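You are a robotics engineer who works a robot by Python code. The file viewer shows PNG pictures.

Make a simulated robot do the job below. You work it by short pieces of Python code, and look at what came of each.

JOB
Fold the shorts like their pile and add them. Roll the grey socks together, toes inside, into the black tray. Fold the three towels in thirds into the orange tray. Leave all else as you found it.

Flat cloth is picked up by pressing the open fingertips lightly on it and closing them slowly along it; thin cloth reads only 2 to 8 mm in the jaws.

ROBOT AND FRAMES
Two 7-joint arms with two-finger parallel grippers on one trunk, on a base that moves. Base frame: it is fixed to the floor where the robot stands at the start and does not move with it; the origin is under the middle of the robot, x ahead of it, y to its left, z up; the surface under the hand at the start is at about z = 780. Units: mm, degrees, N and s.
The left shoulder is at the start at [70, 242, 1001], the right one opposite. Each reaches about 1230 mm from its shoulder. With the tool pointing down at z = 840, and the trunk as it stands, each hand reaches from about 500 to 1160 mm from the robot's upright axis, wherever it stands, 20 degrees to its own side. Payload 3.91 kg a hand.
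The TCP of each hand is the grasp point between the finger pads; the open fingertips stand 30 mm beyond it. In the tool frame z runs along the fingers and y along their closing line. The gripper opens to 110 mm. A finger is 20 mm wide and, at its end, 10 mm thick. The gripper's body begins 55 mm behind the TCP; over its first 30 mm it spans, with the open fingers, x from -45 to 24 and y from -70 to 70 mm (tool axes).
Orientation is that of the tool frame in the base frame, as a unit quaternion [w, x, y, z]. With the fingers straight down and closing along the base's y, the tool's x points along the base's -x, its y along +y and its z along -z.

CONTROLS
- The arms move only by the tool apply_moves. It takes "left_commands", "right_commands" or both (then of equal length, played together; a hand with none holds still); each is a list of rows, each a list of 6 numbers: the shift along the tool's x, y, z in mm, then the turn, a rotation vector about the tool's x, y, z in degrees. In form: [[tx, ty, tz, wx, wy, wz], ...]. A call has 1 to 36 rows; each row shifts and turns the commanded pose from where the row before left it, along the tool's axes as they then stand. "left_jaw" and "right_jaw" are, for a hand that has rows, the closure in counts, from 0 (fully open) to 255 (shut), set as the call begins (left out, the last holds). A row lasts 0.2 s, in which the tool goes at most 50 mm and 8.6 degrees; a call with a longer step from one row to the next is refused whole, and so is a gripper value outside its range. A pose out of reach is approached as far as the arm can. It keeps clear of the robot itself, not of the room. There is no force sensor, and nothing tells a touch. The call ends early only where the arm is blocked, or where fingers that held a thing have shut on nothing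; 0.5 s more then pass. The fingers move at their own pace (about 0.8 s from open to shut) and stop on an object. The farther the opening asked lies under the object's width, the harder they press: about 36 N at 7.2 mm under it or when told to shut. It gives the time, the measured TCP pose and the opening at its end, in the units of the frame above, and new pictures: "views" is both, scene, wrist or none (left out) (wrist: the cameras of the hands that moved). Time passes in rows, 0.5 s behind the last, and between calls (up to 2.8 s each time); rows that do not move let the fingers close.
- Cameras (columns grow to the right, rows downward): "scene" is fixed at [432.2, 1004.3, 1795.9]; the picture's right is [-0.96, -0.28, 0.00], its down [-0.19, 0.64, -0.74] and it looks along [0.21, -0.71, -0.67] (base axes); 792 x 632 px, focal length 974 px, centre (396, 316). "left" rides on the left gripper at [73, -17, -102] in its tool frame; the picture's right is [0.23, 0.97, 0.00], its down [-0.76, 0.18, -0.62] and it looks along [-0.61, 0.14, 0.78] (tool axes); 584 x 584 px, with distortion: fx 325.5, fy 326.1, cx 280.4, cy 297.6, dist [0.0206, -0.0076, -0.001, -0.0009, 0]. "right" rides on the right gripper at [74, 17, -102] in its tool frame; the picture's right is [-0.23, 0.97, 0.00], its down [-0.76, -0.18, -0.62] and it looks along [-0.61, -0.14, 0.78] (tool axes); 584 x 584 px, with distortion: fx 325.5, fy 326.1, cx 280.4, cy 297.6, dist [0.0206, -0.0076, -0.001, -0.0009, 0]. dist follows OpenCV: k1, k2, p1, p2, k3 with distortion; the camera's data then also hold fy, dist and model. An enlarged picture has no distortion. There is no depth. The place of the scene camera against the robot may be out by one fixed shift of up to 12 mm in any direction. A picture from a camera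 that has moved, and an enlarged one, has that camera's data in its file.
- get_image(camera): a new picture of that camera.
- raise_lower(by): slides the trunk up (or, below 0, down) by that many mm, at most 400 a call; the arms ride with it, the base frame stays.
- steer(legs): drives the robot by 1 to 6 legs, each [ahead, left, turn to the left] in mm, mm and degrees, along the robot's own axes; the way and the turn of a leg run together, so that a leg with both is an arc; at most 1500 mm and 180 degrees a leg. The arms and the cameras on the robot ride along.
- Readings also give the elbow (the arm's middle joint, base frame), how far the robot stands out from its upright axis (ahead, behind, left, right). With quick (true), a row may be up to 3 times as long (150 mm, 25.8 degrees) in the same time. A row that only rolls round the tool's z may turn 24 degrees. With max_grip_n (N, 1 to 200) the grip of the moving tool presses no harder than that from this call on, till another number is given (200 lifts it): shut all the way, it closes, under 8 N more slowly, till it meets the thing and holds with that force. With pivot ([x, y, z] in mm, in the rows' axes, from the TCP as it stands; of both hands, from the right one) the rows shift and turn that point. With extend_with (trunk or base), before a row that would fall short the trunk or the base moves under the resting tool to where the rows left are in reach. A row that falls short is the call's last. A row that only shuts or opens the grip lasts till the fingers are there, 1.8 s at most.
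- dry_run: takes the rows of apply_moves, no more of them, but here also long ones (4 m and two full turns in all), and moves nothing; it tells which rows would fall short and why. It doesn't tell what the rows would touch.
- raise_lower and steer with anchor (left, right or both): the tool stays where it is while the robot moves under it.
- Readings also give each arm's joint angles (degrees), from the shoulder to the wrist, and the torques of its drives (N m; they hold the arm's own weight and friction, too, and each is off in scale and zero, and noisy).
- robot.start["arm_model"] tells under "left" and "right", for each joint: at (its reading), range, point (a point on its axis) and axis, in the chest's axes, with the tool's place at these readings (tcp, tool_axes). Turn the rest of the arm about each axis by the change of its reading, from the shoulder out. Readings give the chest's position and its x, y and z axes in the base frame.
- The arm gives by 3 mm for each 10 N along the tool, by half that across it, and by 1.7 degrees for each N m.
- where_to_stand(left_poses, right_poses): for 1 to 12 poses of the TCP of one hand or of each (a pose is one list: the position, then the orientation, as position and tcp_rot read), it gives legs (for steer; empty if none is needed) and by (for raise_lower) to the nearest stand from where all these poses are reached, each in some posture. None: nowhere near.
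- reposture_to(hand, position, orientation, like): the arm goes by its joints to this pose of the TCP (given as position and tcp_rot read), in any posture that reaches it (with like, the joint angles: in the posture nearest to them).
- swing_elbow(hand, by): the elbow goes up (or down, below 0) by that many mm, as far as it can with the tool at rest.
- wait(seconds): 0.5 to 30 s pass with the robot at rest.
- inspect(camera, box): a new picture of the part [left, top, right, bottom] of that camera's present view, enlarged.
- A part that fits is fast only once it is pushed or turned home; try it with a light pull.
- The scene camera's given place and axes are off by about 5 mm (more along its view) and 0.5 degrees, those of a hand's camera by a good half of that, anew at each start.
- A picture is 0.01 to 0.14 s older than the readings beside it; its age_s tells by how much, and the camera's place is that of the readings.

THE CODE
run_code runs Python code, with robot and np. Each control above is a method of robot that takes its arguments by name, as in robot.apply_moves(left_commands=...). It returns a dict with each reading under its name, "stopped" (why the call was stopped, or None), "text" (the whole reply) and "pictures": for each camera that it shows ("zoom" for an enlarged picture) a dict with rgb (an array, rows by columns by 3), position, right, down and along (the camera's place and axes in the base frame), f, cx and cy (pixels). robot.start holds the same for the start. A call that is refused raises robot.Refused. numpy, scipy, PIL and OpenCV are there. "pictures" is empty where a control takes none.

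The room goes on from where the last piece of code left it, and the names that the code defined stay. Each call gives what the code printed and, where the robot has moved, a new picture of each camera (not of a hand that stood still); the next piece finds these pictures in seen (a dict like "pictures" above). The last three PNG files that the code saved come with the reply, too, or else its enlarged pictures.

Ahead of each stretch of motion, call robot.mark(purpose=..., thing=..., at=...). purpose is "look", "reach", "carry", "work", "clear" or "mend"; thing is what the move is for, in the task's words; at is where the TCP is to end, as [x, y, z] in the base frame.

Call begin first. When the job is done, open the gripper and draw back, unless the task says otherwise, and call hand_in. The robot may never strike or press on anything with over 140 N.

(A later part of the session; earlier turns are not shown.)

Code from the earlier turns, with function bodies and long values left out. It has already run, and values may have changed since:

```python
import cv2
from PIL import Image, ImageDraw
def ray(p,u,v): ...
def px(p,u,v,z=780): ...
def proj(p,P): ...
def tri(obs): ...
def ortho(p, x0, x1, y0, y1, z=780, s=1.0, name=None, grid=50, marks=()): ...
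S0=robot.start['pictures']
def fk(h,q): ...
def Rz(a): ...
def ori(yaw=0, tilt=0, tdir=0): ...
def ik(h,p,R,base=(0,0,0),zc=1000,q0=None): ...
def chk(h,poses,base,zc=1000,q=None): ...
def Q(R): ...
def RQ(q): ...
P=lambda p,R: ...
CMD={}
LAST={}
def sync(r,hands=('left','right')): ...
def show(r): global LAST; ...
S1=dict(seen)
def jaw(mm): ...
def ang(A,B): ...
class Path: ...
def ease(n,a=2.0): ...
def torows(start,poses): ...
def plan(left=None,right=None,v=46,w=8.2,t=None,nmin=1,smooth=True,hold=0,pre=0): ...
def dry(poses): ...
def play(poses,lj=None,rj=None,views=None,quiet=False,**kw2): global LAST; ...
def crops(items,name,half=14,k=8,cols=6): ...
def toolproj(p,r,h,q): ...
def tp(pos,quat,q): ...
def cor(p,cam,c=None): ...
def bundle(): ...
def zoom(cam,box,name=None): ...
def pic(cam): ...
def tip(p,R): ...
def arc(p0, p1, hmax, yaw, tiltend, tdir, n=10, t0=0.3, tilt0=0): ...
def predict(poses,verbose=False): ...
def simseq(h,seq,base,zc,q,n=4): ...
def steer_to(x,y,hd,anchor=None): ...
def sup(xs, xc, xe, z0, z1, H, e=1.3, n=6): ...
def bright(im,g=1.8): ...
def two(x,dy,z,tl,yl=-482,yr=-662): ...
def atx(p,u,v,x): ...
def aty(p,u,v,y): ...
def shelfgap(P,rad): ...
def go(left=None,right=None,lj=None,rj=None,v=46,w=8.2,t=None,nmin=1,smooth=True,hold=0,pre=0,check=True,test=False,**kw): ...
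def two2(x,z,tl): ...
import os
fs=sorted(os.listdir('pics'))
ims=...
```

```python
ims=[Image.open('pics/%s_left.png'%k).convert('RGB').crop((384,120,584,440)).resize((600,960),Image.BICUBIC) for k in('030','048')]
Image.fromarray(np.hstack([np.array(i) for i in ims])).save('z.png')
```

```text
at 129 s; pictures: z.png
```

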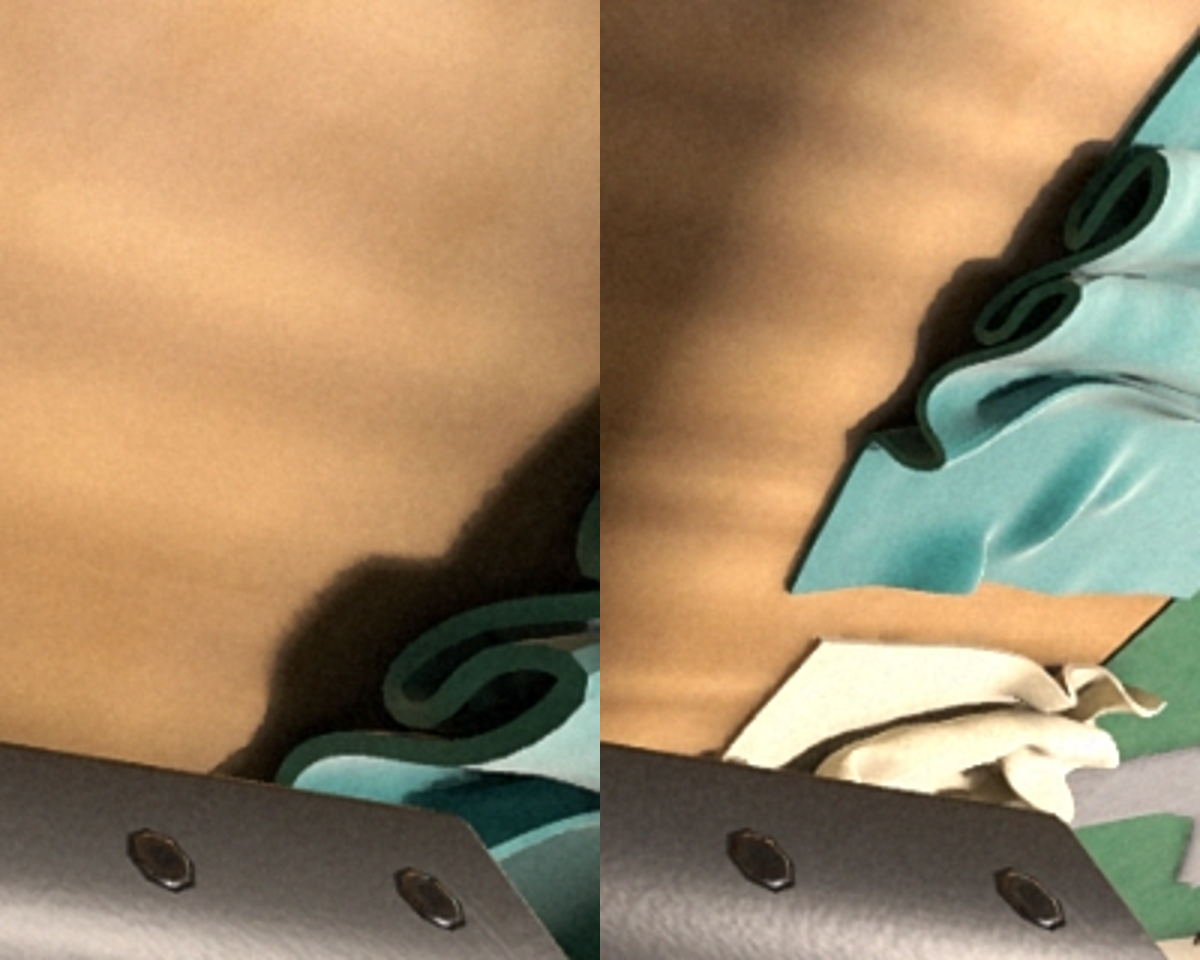

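View /workdir/runs/start0/pics/052_left.png

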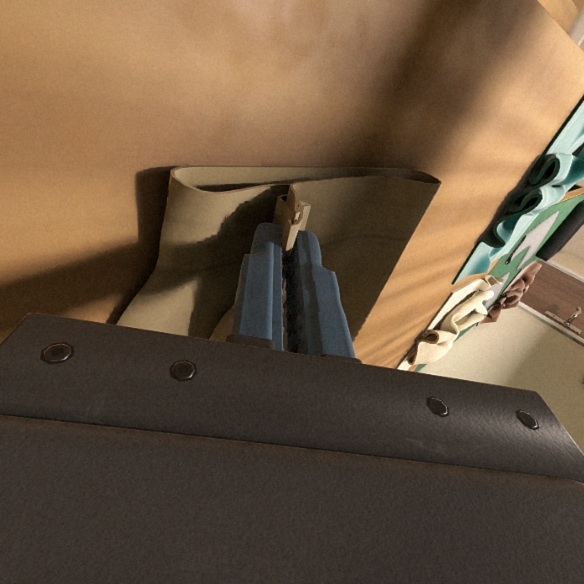

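```python
def camat(h,p,R):
    sgn=1 if h=='left' else -1
    d=dict(S0[h]); R0=RQ(robot.start[h+'_tcp_rot']); p0=np.array(robot.start[h+'_position'])
    d['position']=p+R@R0.T@(np.array(S0[h]['position'])-p0)
    for k in('right','down','along'): d[k]=R@R0.T@np.array(S0[h][k])
    return cor(d,h)
c=camat('left',np.array([499.2,-605.8,824.2]),ori(0,40,90)); print(c['position'])
for nm,u,v in(('table end',540,258),('table end2',583,205),('handle',578,312),('door edge',560,322),('wall corner',570,335)):
    o,d=ray(c,u,v); print(nm,d.round(3),px(c,u,v,780).round(),atx(c,u,v,1115))
```

```text
[ 426.66695751 -685.13582076  889.58924782]
table end [ 0.259  0.964 -0.063] [875. 983. 780.] [1115. 1877.  721.]
table end2 [ 0.13   0.989 -0.069] [633. 886. 780.] [1115. 4563.  523.]
handle [0.318 0.946 0.066] [ -106. -2267.   780.] [1115. 1360. 1031.]
door edge [0.354 0.934 0.055] [ -276. -2540.   780.] [1115. 1132.  997.]
wall corner [0.365 0.927 0.086] [  -39. -1868.   780.] [1115. 1063. 1052.]
at 129 s; pictures: none, as the robot has not moved
```

```python
def leg(a,b):
    d=Rz(-a[2])@np.array([b[0]-a[0],b[1]-a[1],0.]); dh=b[2]-a[2]; th=np.radians(dh)
    if abs(th)>1e-3: d=Rz(-dh/2)@d*(th/2)/np.sin(th/2)
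    return [float(d[0]),float(d[1]),float(dh)]
def drive(*stops,anchor=None):
    a=LAST['robot x, y, heading']; L=[]
    for b in stops: L.append(leg(a,b)); a=b
    kw=dict(legs=L)
    if anchor: kw['anchor']=anchor
    r=robot.steer(**kw); sync(r); show(r); print(r['stands out']); return r
robot.mark(purpose='reach',thing='grey socks',at=[730,518,975])
r=drive((55,-30,0),(70,330,0))
a=zoom('scene',[350,0,540,130]); Image.fromarray(bright(a['rgb'])).save('z1.png')
```

```text
t 133.6 stopped: None base [64.7, 335.4, 0.7] chest z 1121.3
  left [721.0, 528.4, 974.5] cmd [721.  528.4 974.5] gap 75.4 q [96, 51, -91, 120, 94, -91, 99] el [491.0, 977.0, 1157.0]
  right [953.6, 166.3, 975.5] cmd [953.6 166.3 975.5] gap 75.4 q [115, 31, -124, 86, 113, -72, 16] el [582.0, -157.0, 1307.0]
[950.0, 270.0, 720.0, 600.0]
at 134 s; pictures: scene, right, left, z1.png
```

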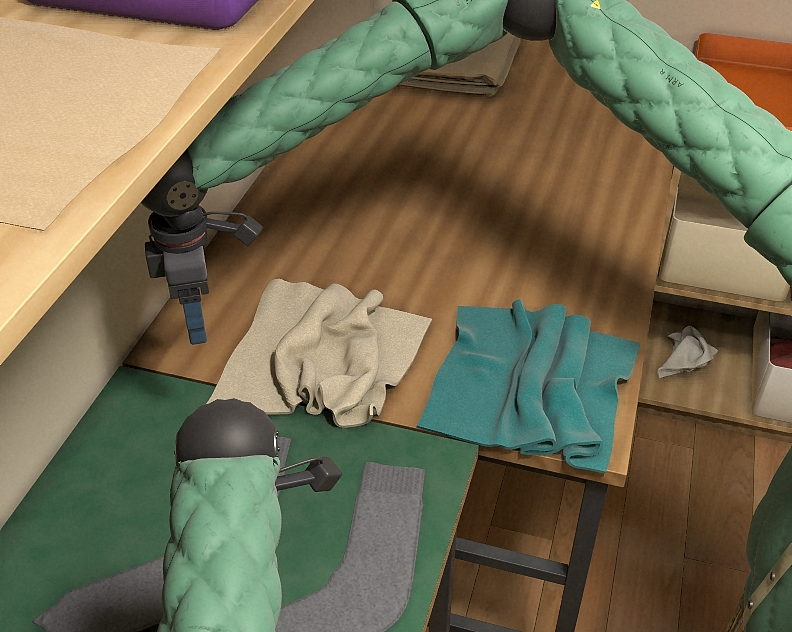

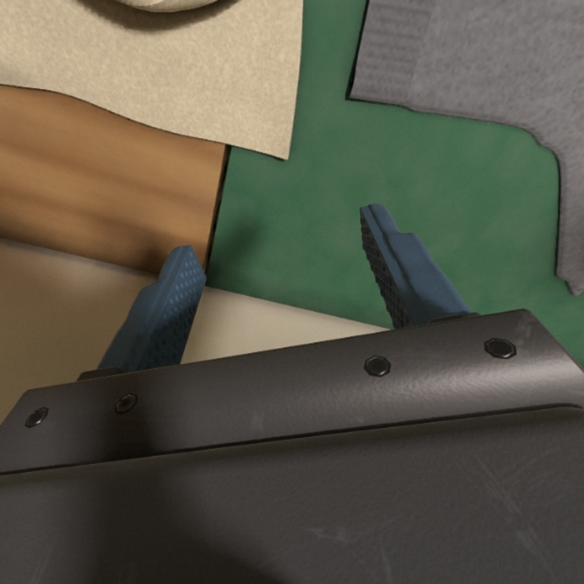

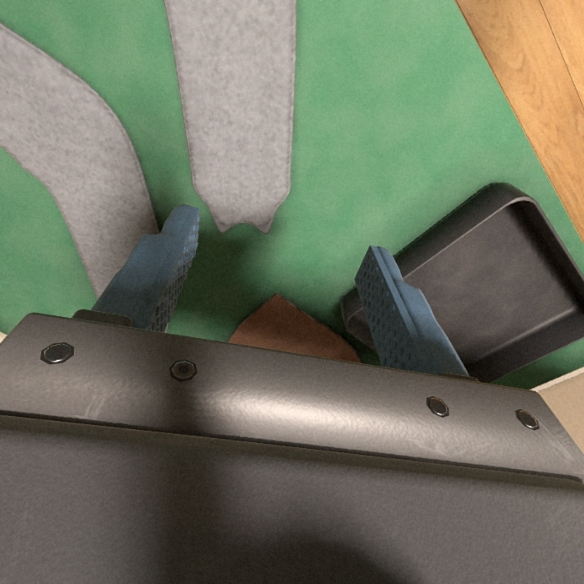

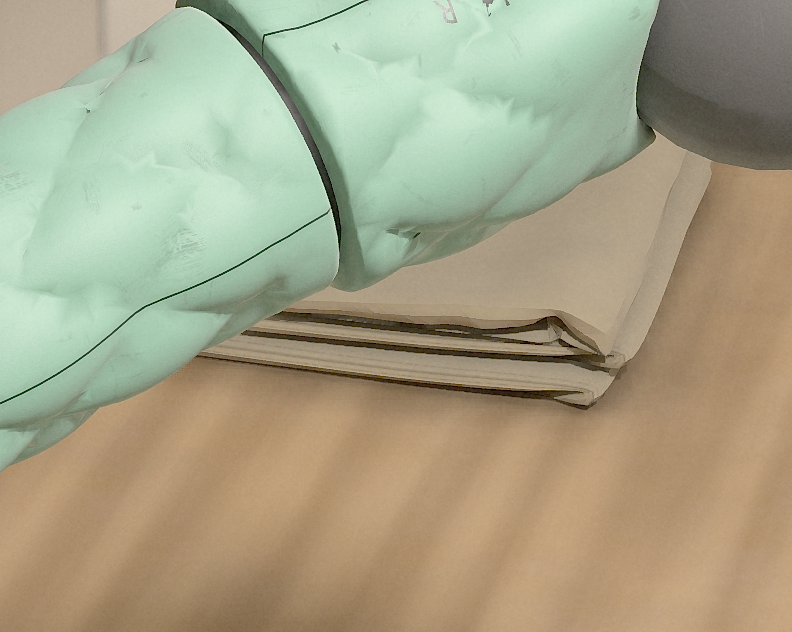

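```python
S3={k:pic(k) for k in('scene','left','right')}
A=ortho(S3['left'],550,1080,300,1000,z=783,s=1.6,name='o1.png')
B=ortho(cor(S1['scene'],'scene'),550,1080,100,620,z=783,s=1.8,name='o2.png')
B=ortho(S3['right'],750,1100,100,620,z=783,s=1.8,name='o3.png')
```

```text
at 134 s; pictures: o1.png, o2.png, o3.png
```

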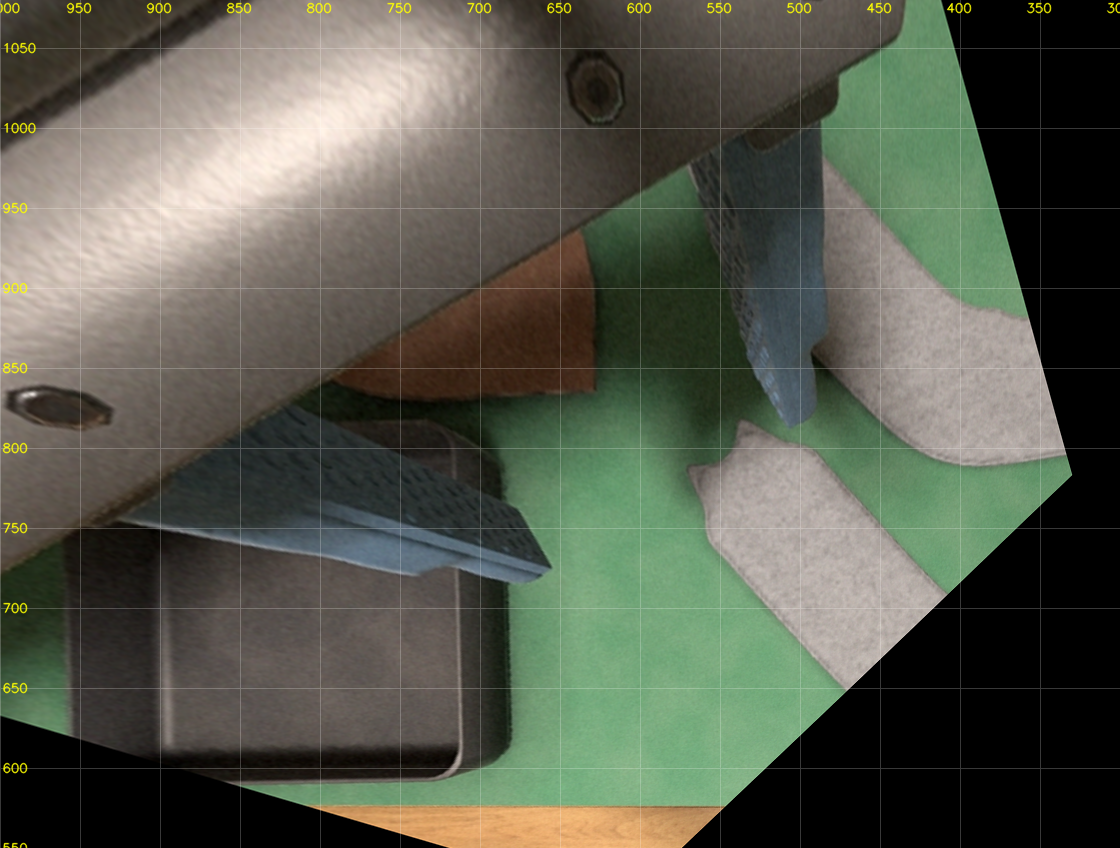

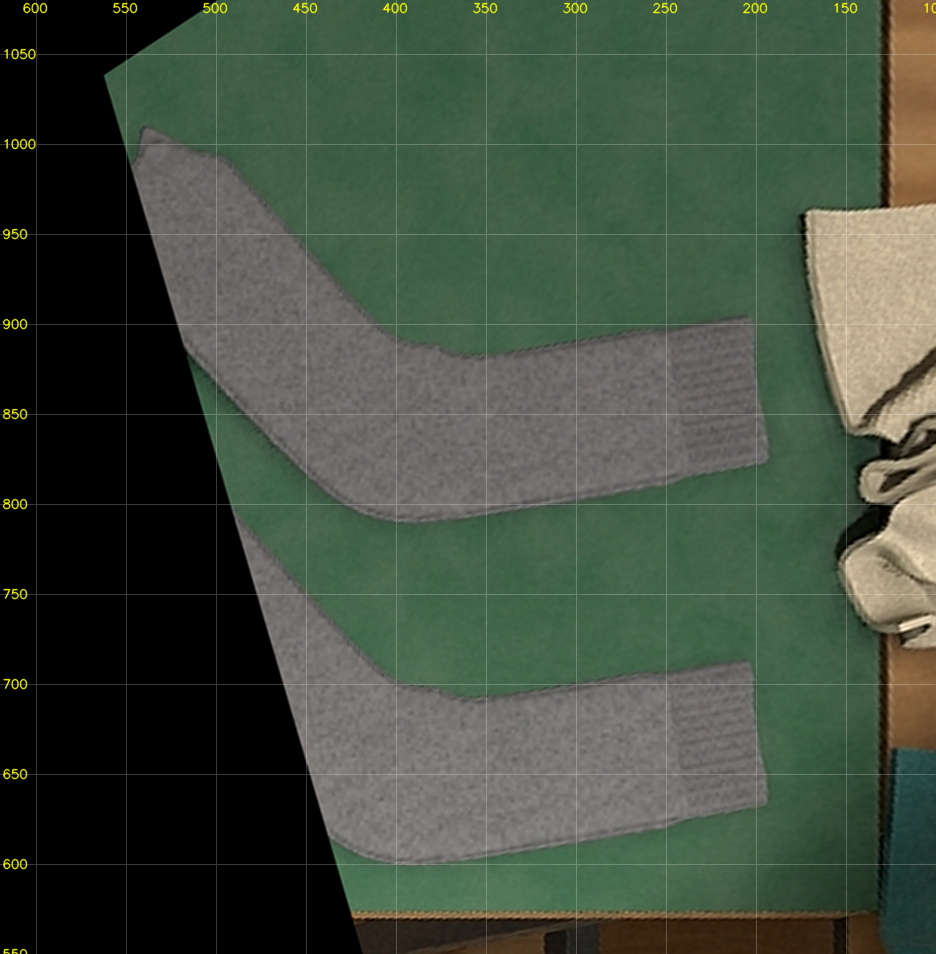

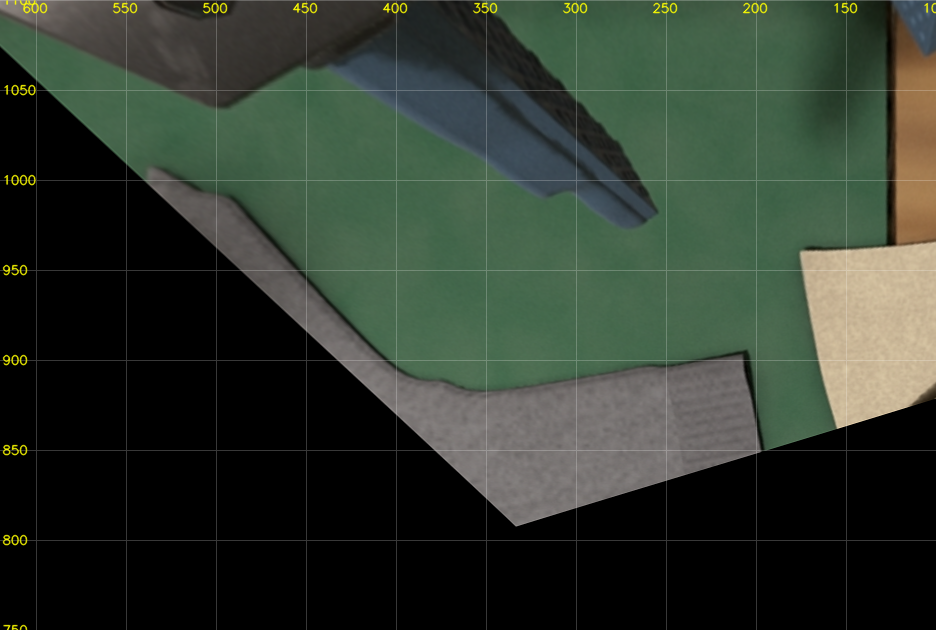

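```python
def dirv(a): return np.array([np.cos(np.radians(a)),np.sin(np.radians(a)),0.])
def edgepose(edge,inw,yaw,op,tl,zt,margin=4):
    # fingertip centre for an edge pinch: edge point, inward heading, opening, tilt, table z
    c=np.array([edge[0],edge[1],0.])+dirv(inw)*(op/2-margin); c[2]=zt+(op/2+5)*np.sin(np.radians(tl)); return c
robot.mark(purpose='reach',thing='grey socks',at=[677,219,811])
cL=edgepose((803,552),222,-48,52,4,778); cR=edgepose((680,200.5),98,8,46,4,778)
RL=ori(-48,4,222); RR=ori(8,4,98); up=np.array([0,0,1.])
r=go(left=[tip(cL+up*70,ori(-40,4,222)),tip(cL+up*18,RL),tip(cL,RL)],right=[tip(cR+up*70+[25,0,0],ori(10,4,98)),tip(cR+up*18,RR),tip(cR,RR)],lj=52,rj=46,t=[0,.62,.84,1])
a0=zoom('left',[170,110,410,350]); b0=zoom('right',[170,110,410,350]); Image.fromarray(np.hstack([a0['rgb'],bright(b0['rgb'])])).save('z.png')
```

```text
pred left elbow y 960.0 979.0 x max 523.0 z min 1069.0 err 0.0 end q [84, 48, -95, 109, 87, -82, 12] end el [ 523.  960. 1069.]
 pred right elbow y -206.0 -158.0 x max 588.0 z min 1281.0 err 0.0 end q [115, 36, -134, 124, 94, -52, 71] end el [ 571. -195. 1281.]
t 137.2 stopped: None base [64.7, 335.2, 0.7] chest z 1121.5
  left [788.2, 537.5, 812.0] cmd [788.2 538.7 810.1] gap 52.4 q [84, 48, -95, 108, 86, -82, 12] el [512.0, 957.0, 1077.0]
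  right [677.5, 216.7, 812.1] cmd [677.6 217.2 809.9] gap 46.0 q [108, 40, -125, 124, 89, -59, 72] el [560.0, -229.0, 1235.0]
at 137 s; pictures: scene, right, left, z.png
```

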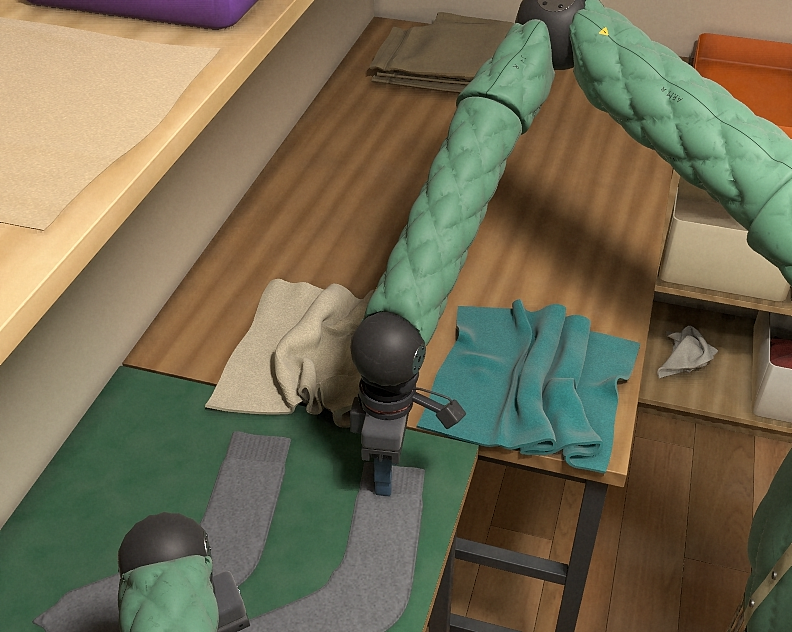

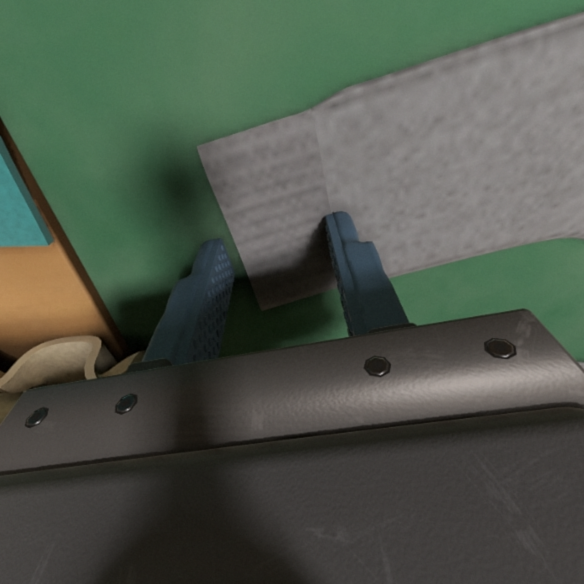

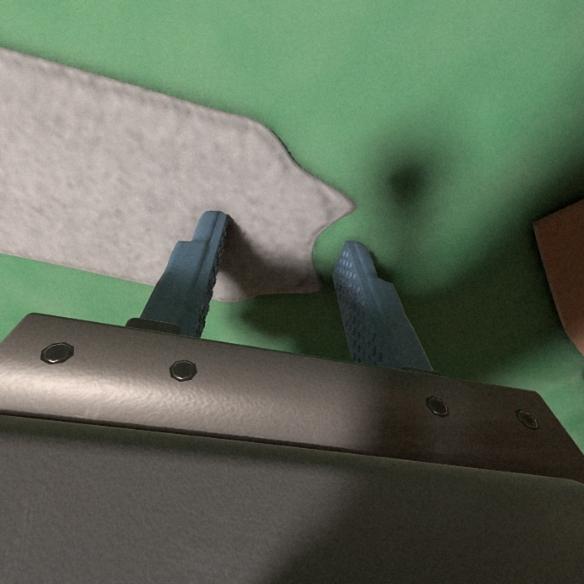

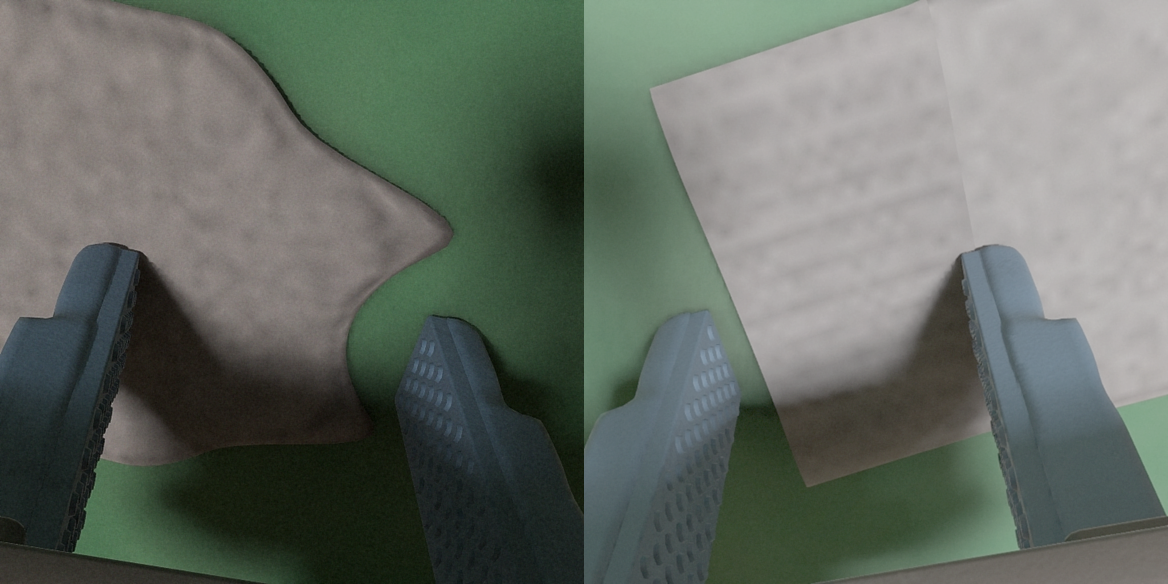

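```python
cL2=cL+dirv(222)*19; cR2=cR+dirv(98)*16; cL2[2]=cR2[2]=779.5
r=go(left=[tip(cL2,ori(-48,10,222))],right=[tip(cR2,ori(8,10,98))],lj=0,rj=0,nmin=2,hold=3,check=False,max_grip_n=20)
a0=zoom('left',[170,110,410,350]); b0=zoom('right',[170,110,410,350]); Image.fromarray(np.hstack([a0['rgb'],bright(b0['rgb'])])).save('z.png')
```

```text
t 139.5 stopped: None base [64.7, 335.2, 0.7] chest z 1121.3
  left [776.5, 527.0, 811.2] cmd [776.4 528.1 809. ] gap 3.9 q [82, 48, -93, 108, 92, -81, 11] el [511.0, 957.0, 1068.0]
  right [675.5, 229.5, 811.6] cmd [675.9 230.  809. ] gap 2.5 q [106, 42, -123, 124, 90, -55, 70] el [554.0, -242.0, 1218.0]
at 140 s; pictures: scene, right, left, z.png
```

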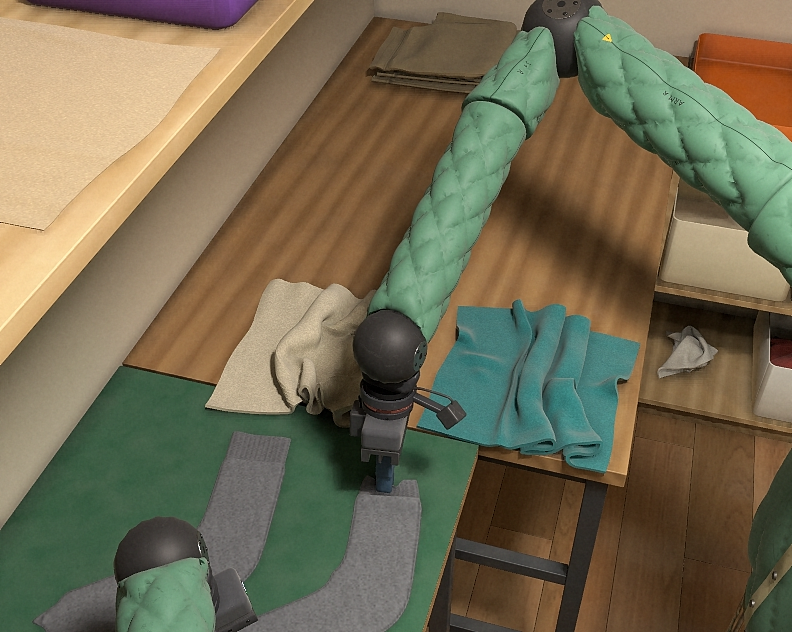

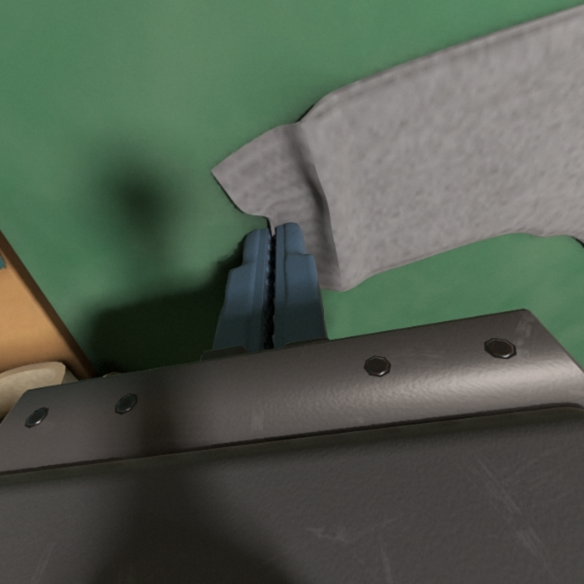

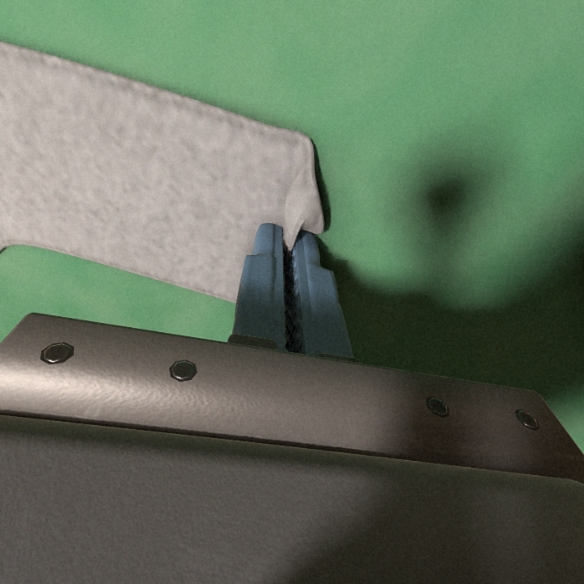

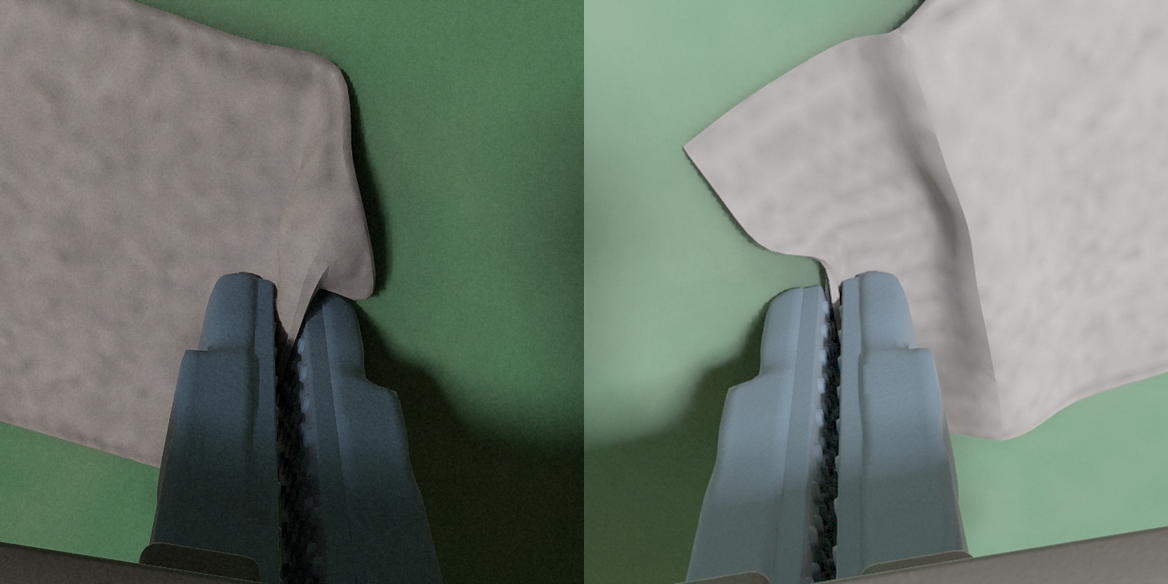

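```python
robot.mark(purpose='carry',thing='grey socks',at=[960,522,820])
r=go(left=[tip((778,522,815),ori(-48,14,222)),tip((830,521,862),ori(-48,18,222))],right=[tip((684,218,815),ori(8,14,98)),tip((741,210,862),ori(8,18,98))],v=26)
```

```text
pred left elbow y 938.0 961.0 x max 545.0 z min 1061.0 err 0.0 end q [85, 45, -88, 98, 105, -88, 4] end el [ 545.  938. 1082.]
 pred right elbow y -282.0 -246.0 x max 557.0 z min 1209.0 err 0.0 end q [108, 48, -117, 117, 106, -58, 54] end el [ 524. -280. 1215.]
t 142.2 stopped: None base [64.7, 335.2, 0.7] chest z 1120.4
  left [836.8, 526.1, 890.1] cmd [836.9 527.2 890.5] gap 3.9 q [86, 45, -89, 98, 104, -87, 4] el [533.0, 936.0, 1093.0]
  right [742.7, 200.7, 889.0] cmd [742.3 200.8 890.5] gap 2.5 q [108, 48, -117, 117, 105, -57, 54] el [518.0, -281.0, 1226.0]
at 142 s; pictures: scene, right, left
```

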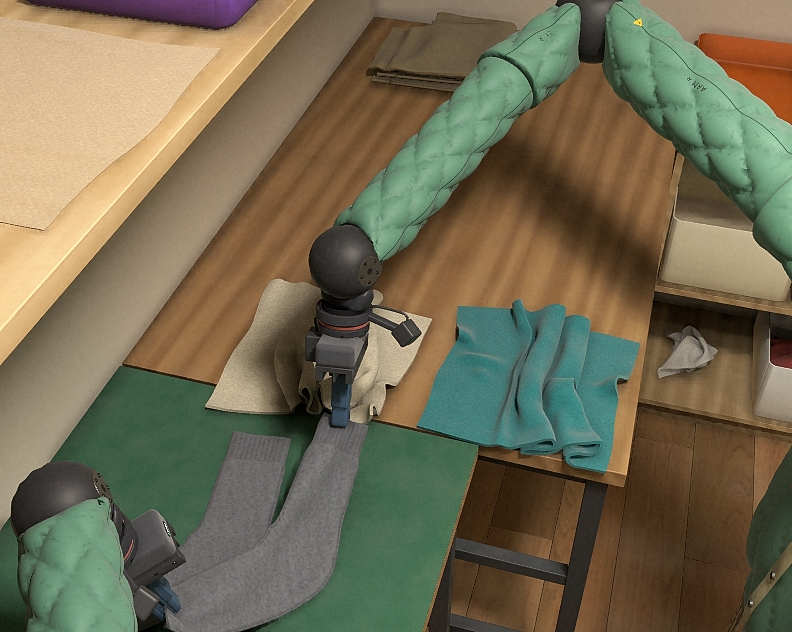

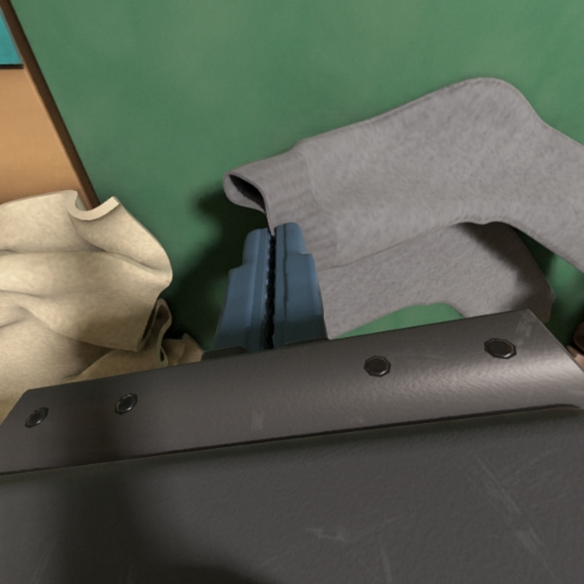

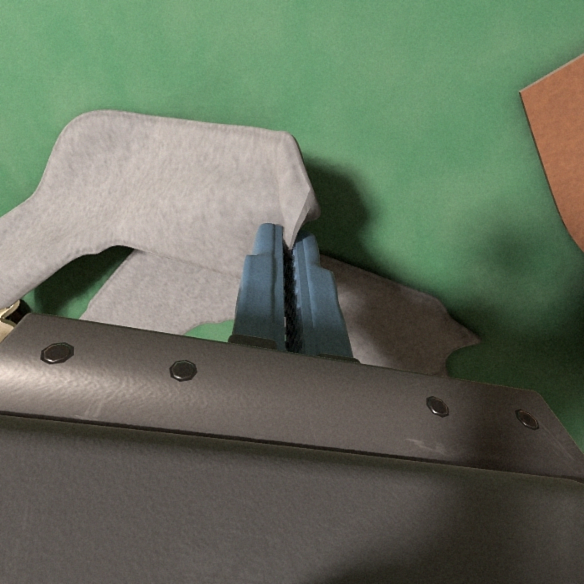

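```python
r=go(left=[tip((905,522,852),ori(-48,20,222)),tip((945,522,818),ori(-48,20,222)),tip((961,523,792),ori(-48,20,222))],
     right=[tip((816,208,852),ori(8,20,98)),tip((856,207,818),ori(8,20,98)),tip((872,206,793),ori(8,20,98))],v=30)
s=pic('scene'); ortho(s,750,1080,130,620,z=785,s=2,name='o1.png');
```

```text
pred left elbow y 852.0 934.0 x max 604.0 z min 1050.0 err 0.0 end q [82, 34, -90, 72, 105, -88, -11] end el [ 604.  852. 1050.]
 pred right elbow y -278.0 -230.0 x max 577.0 z min 1164.0 err 0.0 end q [99, 41, -115, 97, 111, -57, 39] end el [ 577. -230. 1164.]
t 144.4 stopped: None base [64.7, 335.2, 0.7] chest z 1121.1
  left [968.7, 529.1, 819.3] cmd [968.6 529.9 820.2] gap 3.9 q [82, 34, -89, 72, 104, -88, -11] el [592.0, 850.0, 1059.1]
  right [873.9, 195.5, 820.6] cmd [873.4 195.8 821.2] gap 2.5 q [99, 41, -115, 97, 111, -56, 39] el [569.0, -232.0, 1174.0]
at 144 s; pictures: scene, right, left, o1.png
```

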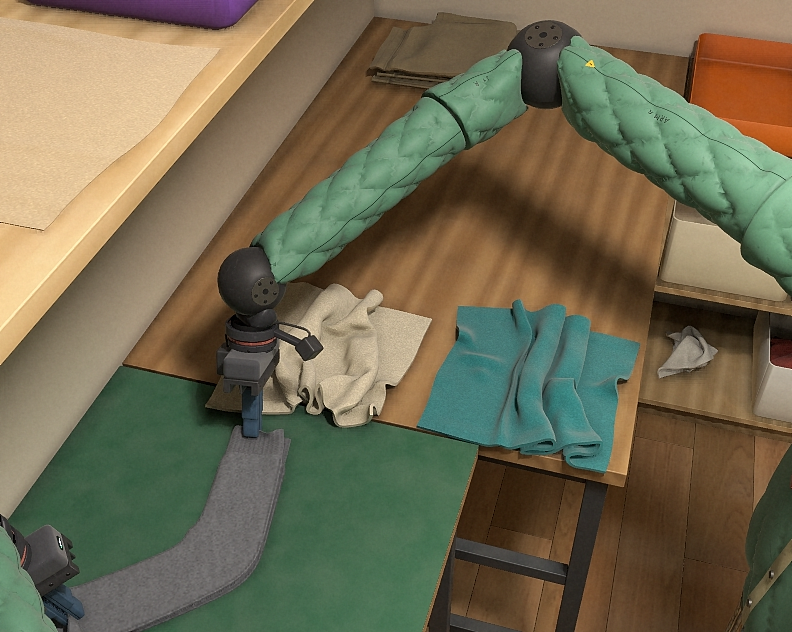

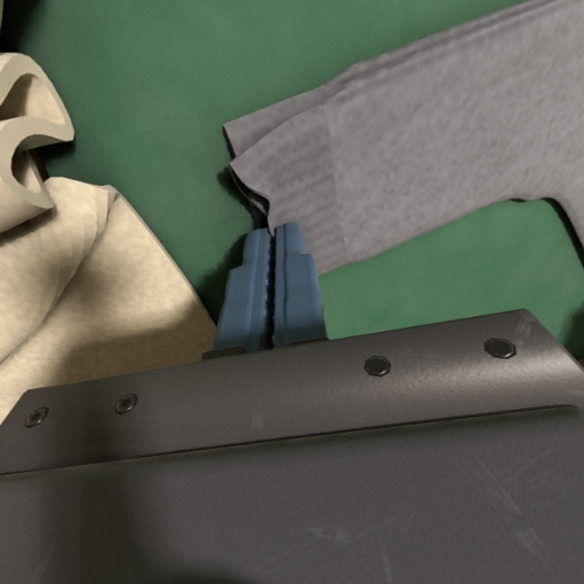

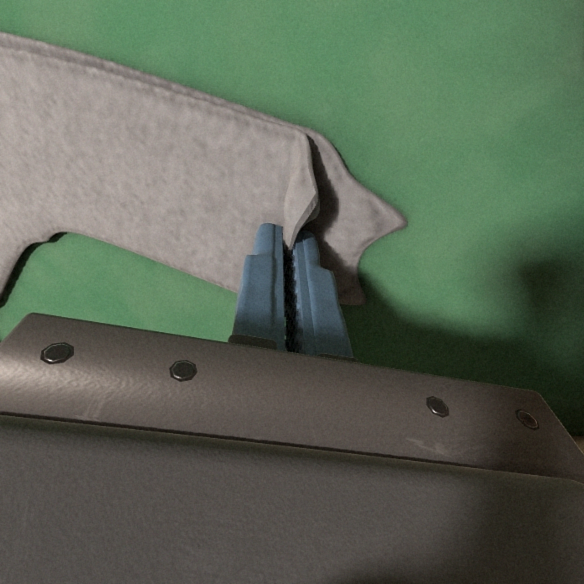

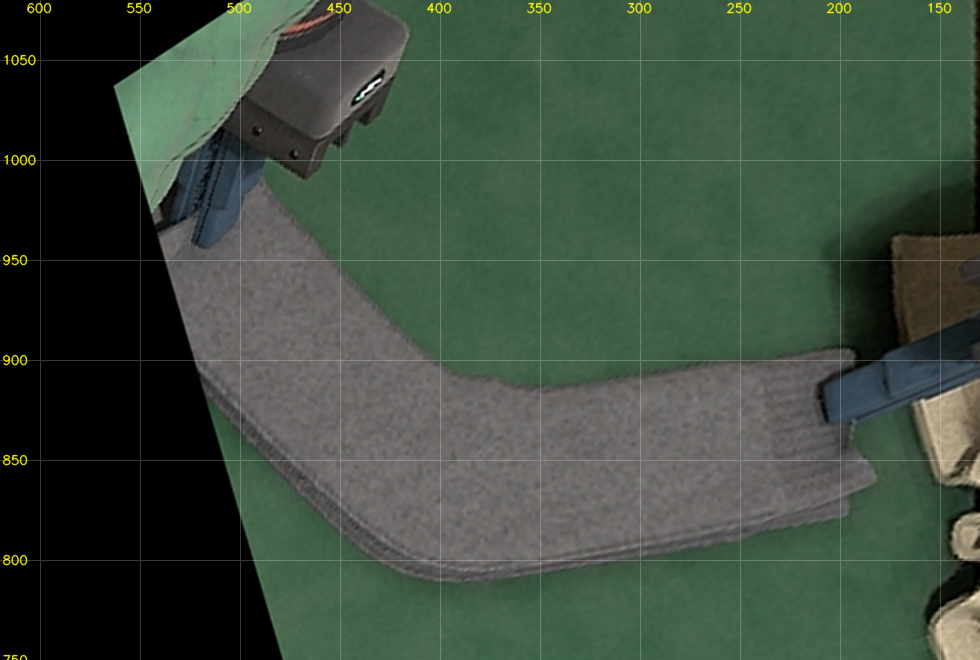

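```python
robot.mark(purpose='clear',thing='grey socks',at=[800,760,990])
r=go(left=[tip((972,533,800),ori(-48,16,222)),tip((975,540,840),ori(-46,12,222))],right=[tip((873,194,802),ori(8,16,98)),tip((875,196,840),ori(6,12,98))],lj=48,rj=40,v=20,quiet=True,check=False)
robot.mark(purpose='reach',thing='grey socks',at=[972,530,890])
r=go(left=[((900,660,950),ori(-20)),((800,770,990),ori(0))],right=[((910,340,915),ori(-18)),((972,530,890),ori(-48))],rj=66)
S4={k:pic(k) for k in('scene','left','right')}
ortho(S4['right'],860,1080,420,640,z=785,s=3.5,grid=25,name='o1.png'); ortho(S4['left'],700,1120,550,1050,z=785,s=2,name='o2.png');
```

```text
pred left elbow y 869.0 1058.0 x max 598.0 z min 1090.0 err 0.0 end q [97, 65, -92, 105, 94, -94, 39] end el [ 392. 1058. 1144.]
 pred right elbow y -207.0 153.0 x max 674.0 z min 1217.0 err 0.0 end q [103, -2, -120, 61, 118, -72, 104] end el [ 674.  153. 1219.]
t 149.8 stopped: None base [64.7, 335.3, 0.7] chest z 1120.7
  left [800.6, 768.7, 990.0] cmd [800. 770. 990.] gap 48.1 q [98, 65, -92, 106, 94, -93, 40] el [382.0, 1054.0, 1156.0]
  right [973.0, 529.4, 890.7] cmd [972. 530. 890.] gap 65.5 q [104, -2, -120, 61, 117, -71, 104] el [664.0, 146.0, 1232.0]
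at 150 s; pictures: scene, right, left, o1.png, o2.png
```

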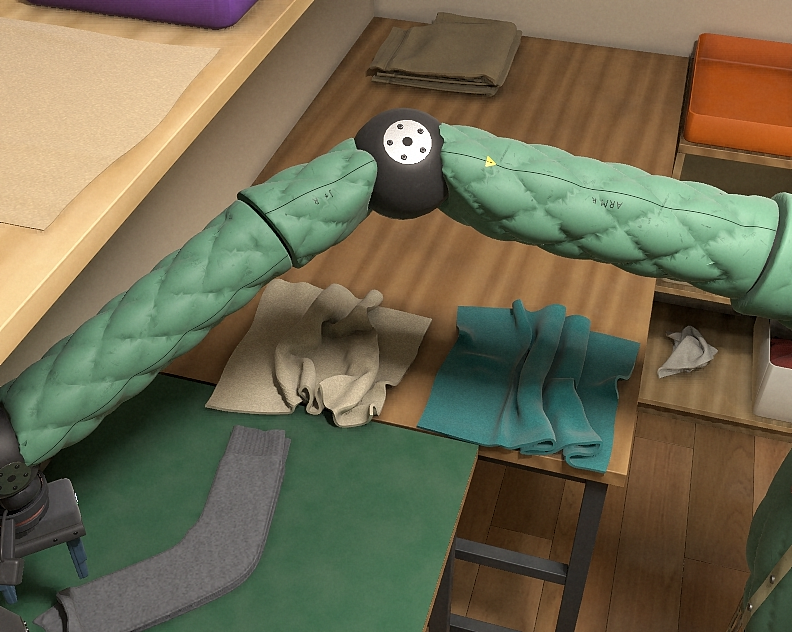

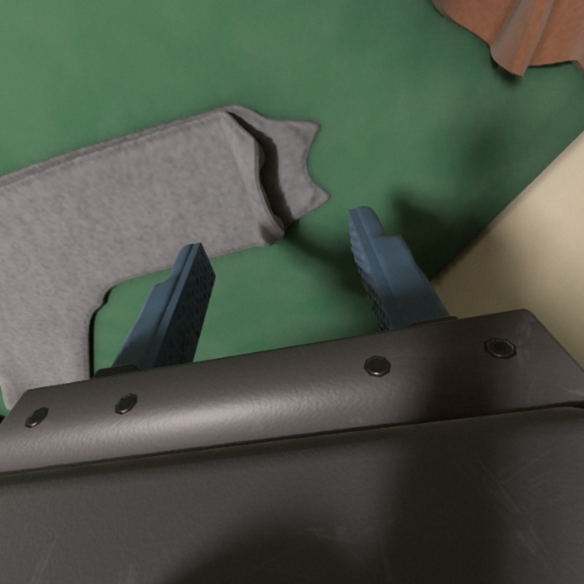

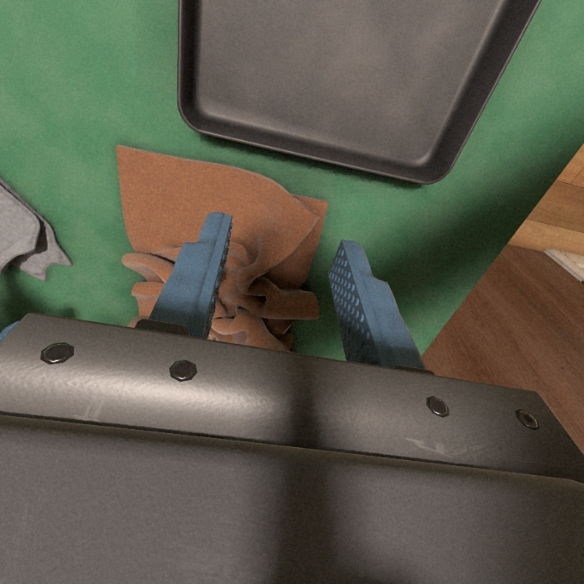

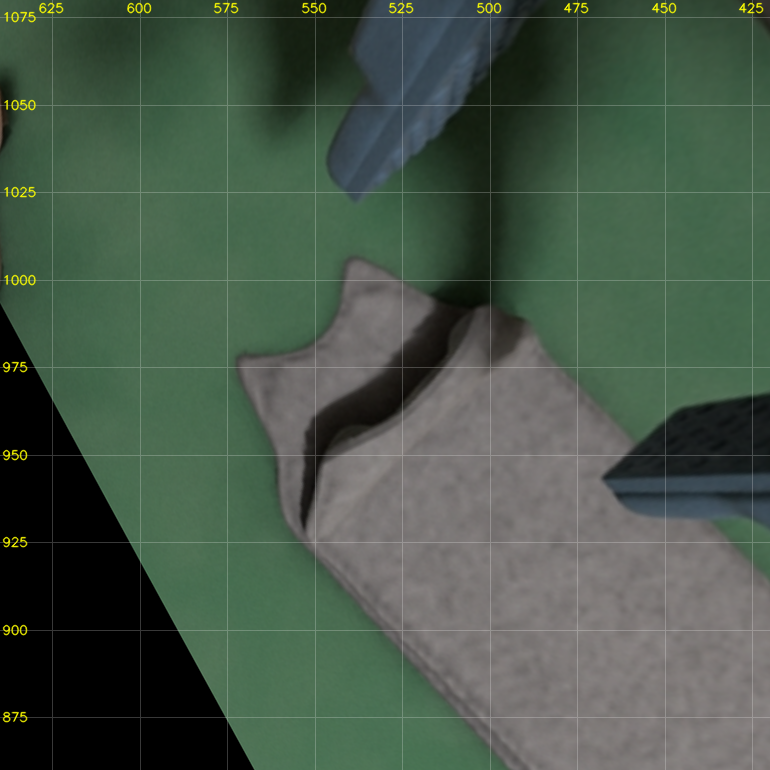

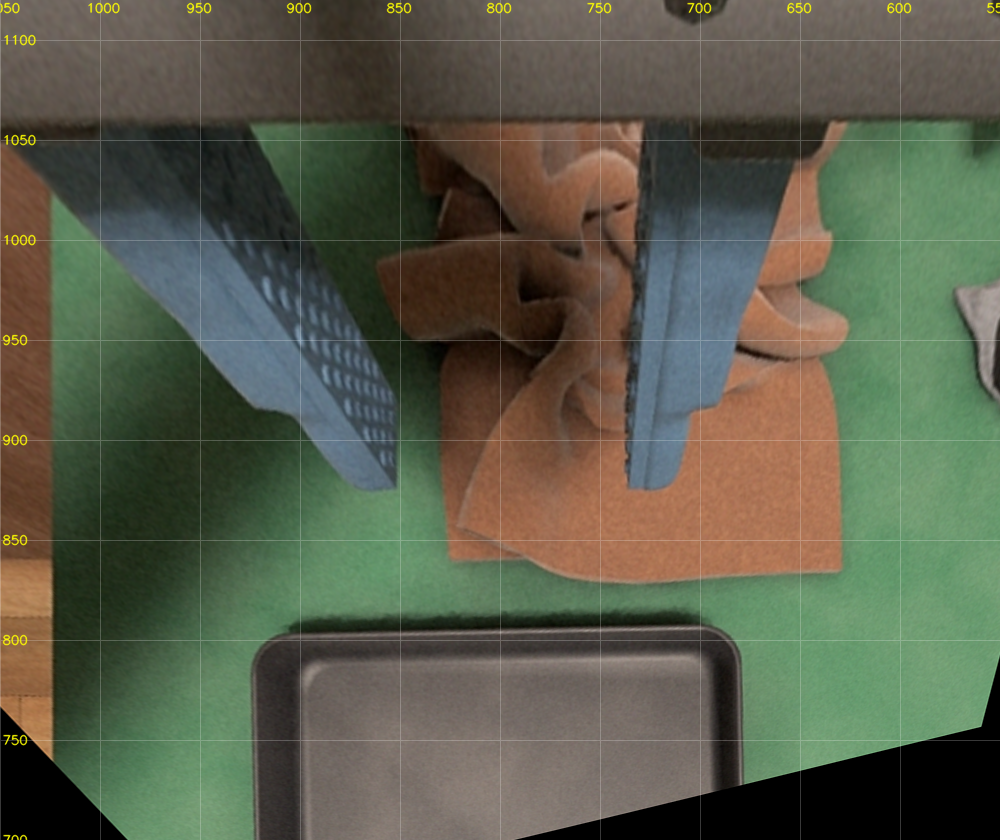

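```python
def sp(xy,z,head,phi): return tip((xy[0],xy[1],z),ori(head-270,-phi,head))
H=222; s_=dirv(H)[:2]
c0=np.array([970.,534.6])
robot.mark(purpose='reach',thing='grey socks',at=[970,535,811])
r=go(right=[sp(c0,805,H,-2.5),sp(c0,779.8,H,-2.5)],rj=70,v=26,t=[0,.55,1],quiet=True); print(r['right_position'],CMD['right'][0])
robot.mark(purpose='work',thing='grey socks',at=[950,516,811])
c1=c0+s_*26
r=go(right=[sp(c1,779.5,H,-7)],rj=0,nmin=3,hold=2,check=False,max_grip_n=15)
def look(box=(150,90,410,350),sbox=None,name='z.png'):
    b=zoom('right',list(box)); ims=[bright(b['rgb'],1.3)]
    if sbox:
        a=zoom('scene',list(sbox)); ims.append(cv2.resize(bright(a['rgb'],1.6),(732,584)))
    Image.fromarray(np.hstack(ims)).save(name)
look(sbox=(0,512,150,632))
```

```text
pred right elbow y 155.0 176.0 x max 679.0 z min 1167.0 err 0.0 end q [98, -5, -122, 57, 117, -71, 103] end el [ 679.  176. 1167.]
[971.5, 534.3, 812.2] [970.97246566 535.47561201 809.77144665]
t 152.9 stopped: None base [64.7, 335.2, 0.6] chest z 1121.5
  left [800.5, 768.9, 989.9] cmd [800. 770. 990.] gap 48.1 q [98, 65, -92, 106, 94, -93, 40] el [382.0, 1053.0, 1156.0]
  right [955.2, 520.0, 813.3] cmd [953.4 519.6 809.3] gap 46.5 q [99, -3, -121, 60, 116, -73, 104] el [671.0, 158.0, 1185.0]
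at 153 s; pictures: scene, right, z.png
```

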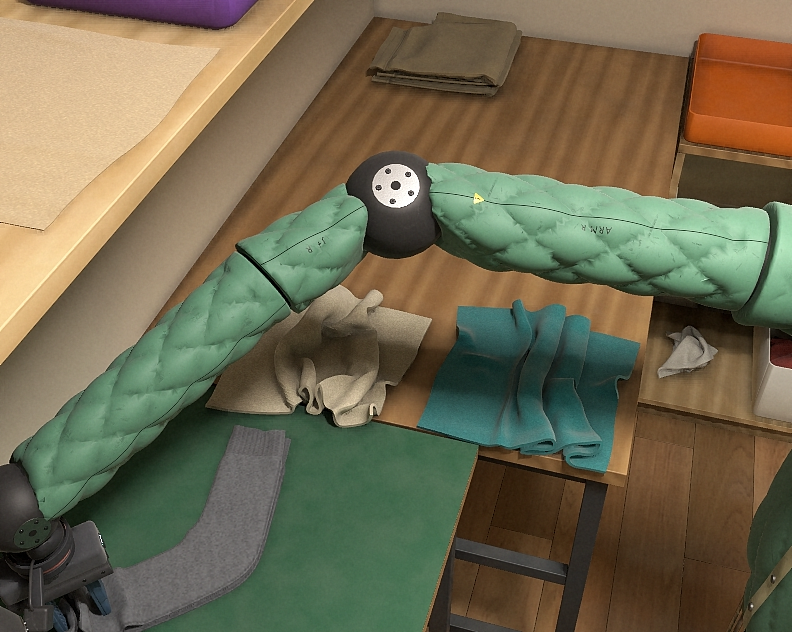

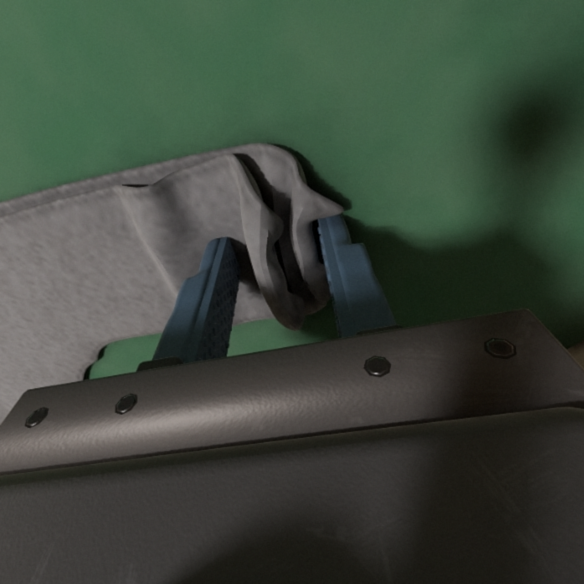

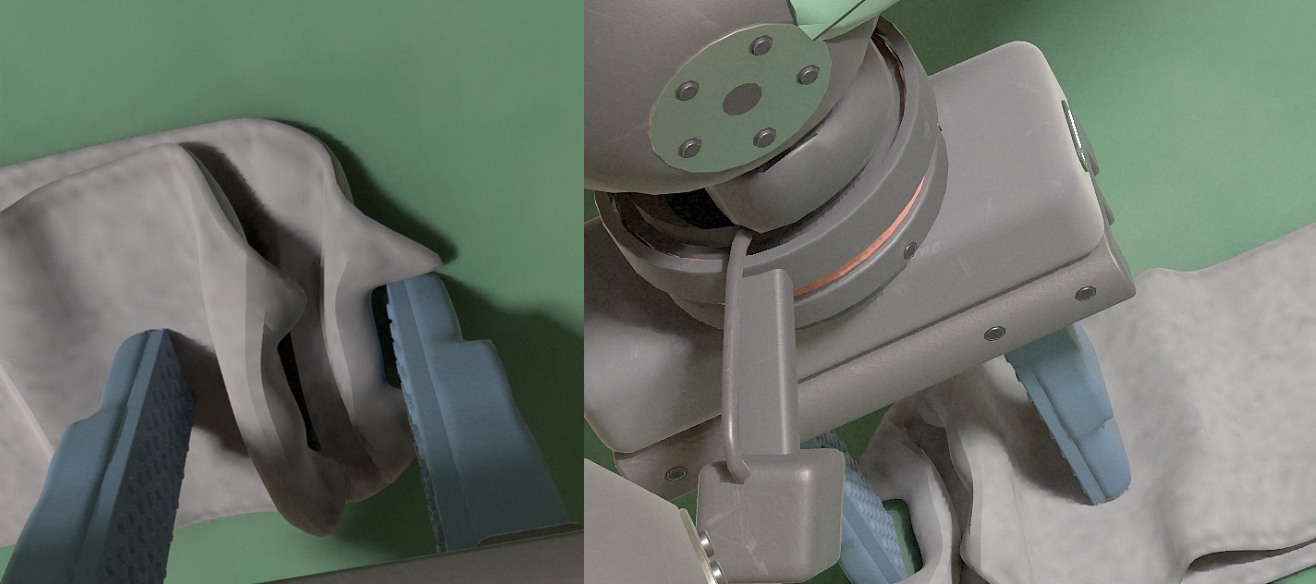

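```python
r=go(right=[sp(c1+s_*2,780.5,H,-7)],rj=0,nmin=2,hold=2,check=False,max_grip_n=30)
look(sbox=(0,512,150,632))
```

```text
t 156.4 stopped: None base [64.8, 335.2, 0.7] chest z 1122.0
  left [800.6, 769.0, 990.0] cmd [800. 770. 990.] gap 48.1 q [98, 65, -92, 106, 94, -93, 40] el [382.0, 1054.0, 1157.0]
  right [953.8, 517.7, 812.7] cmd [951.9 518.3 810.3] gap 6.0 q [99, -3, -122, 60, 118, -74, 104] el [670.0, 161.0, 1188.0]
at 156 s; pictures: scene, right, z.png
```

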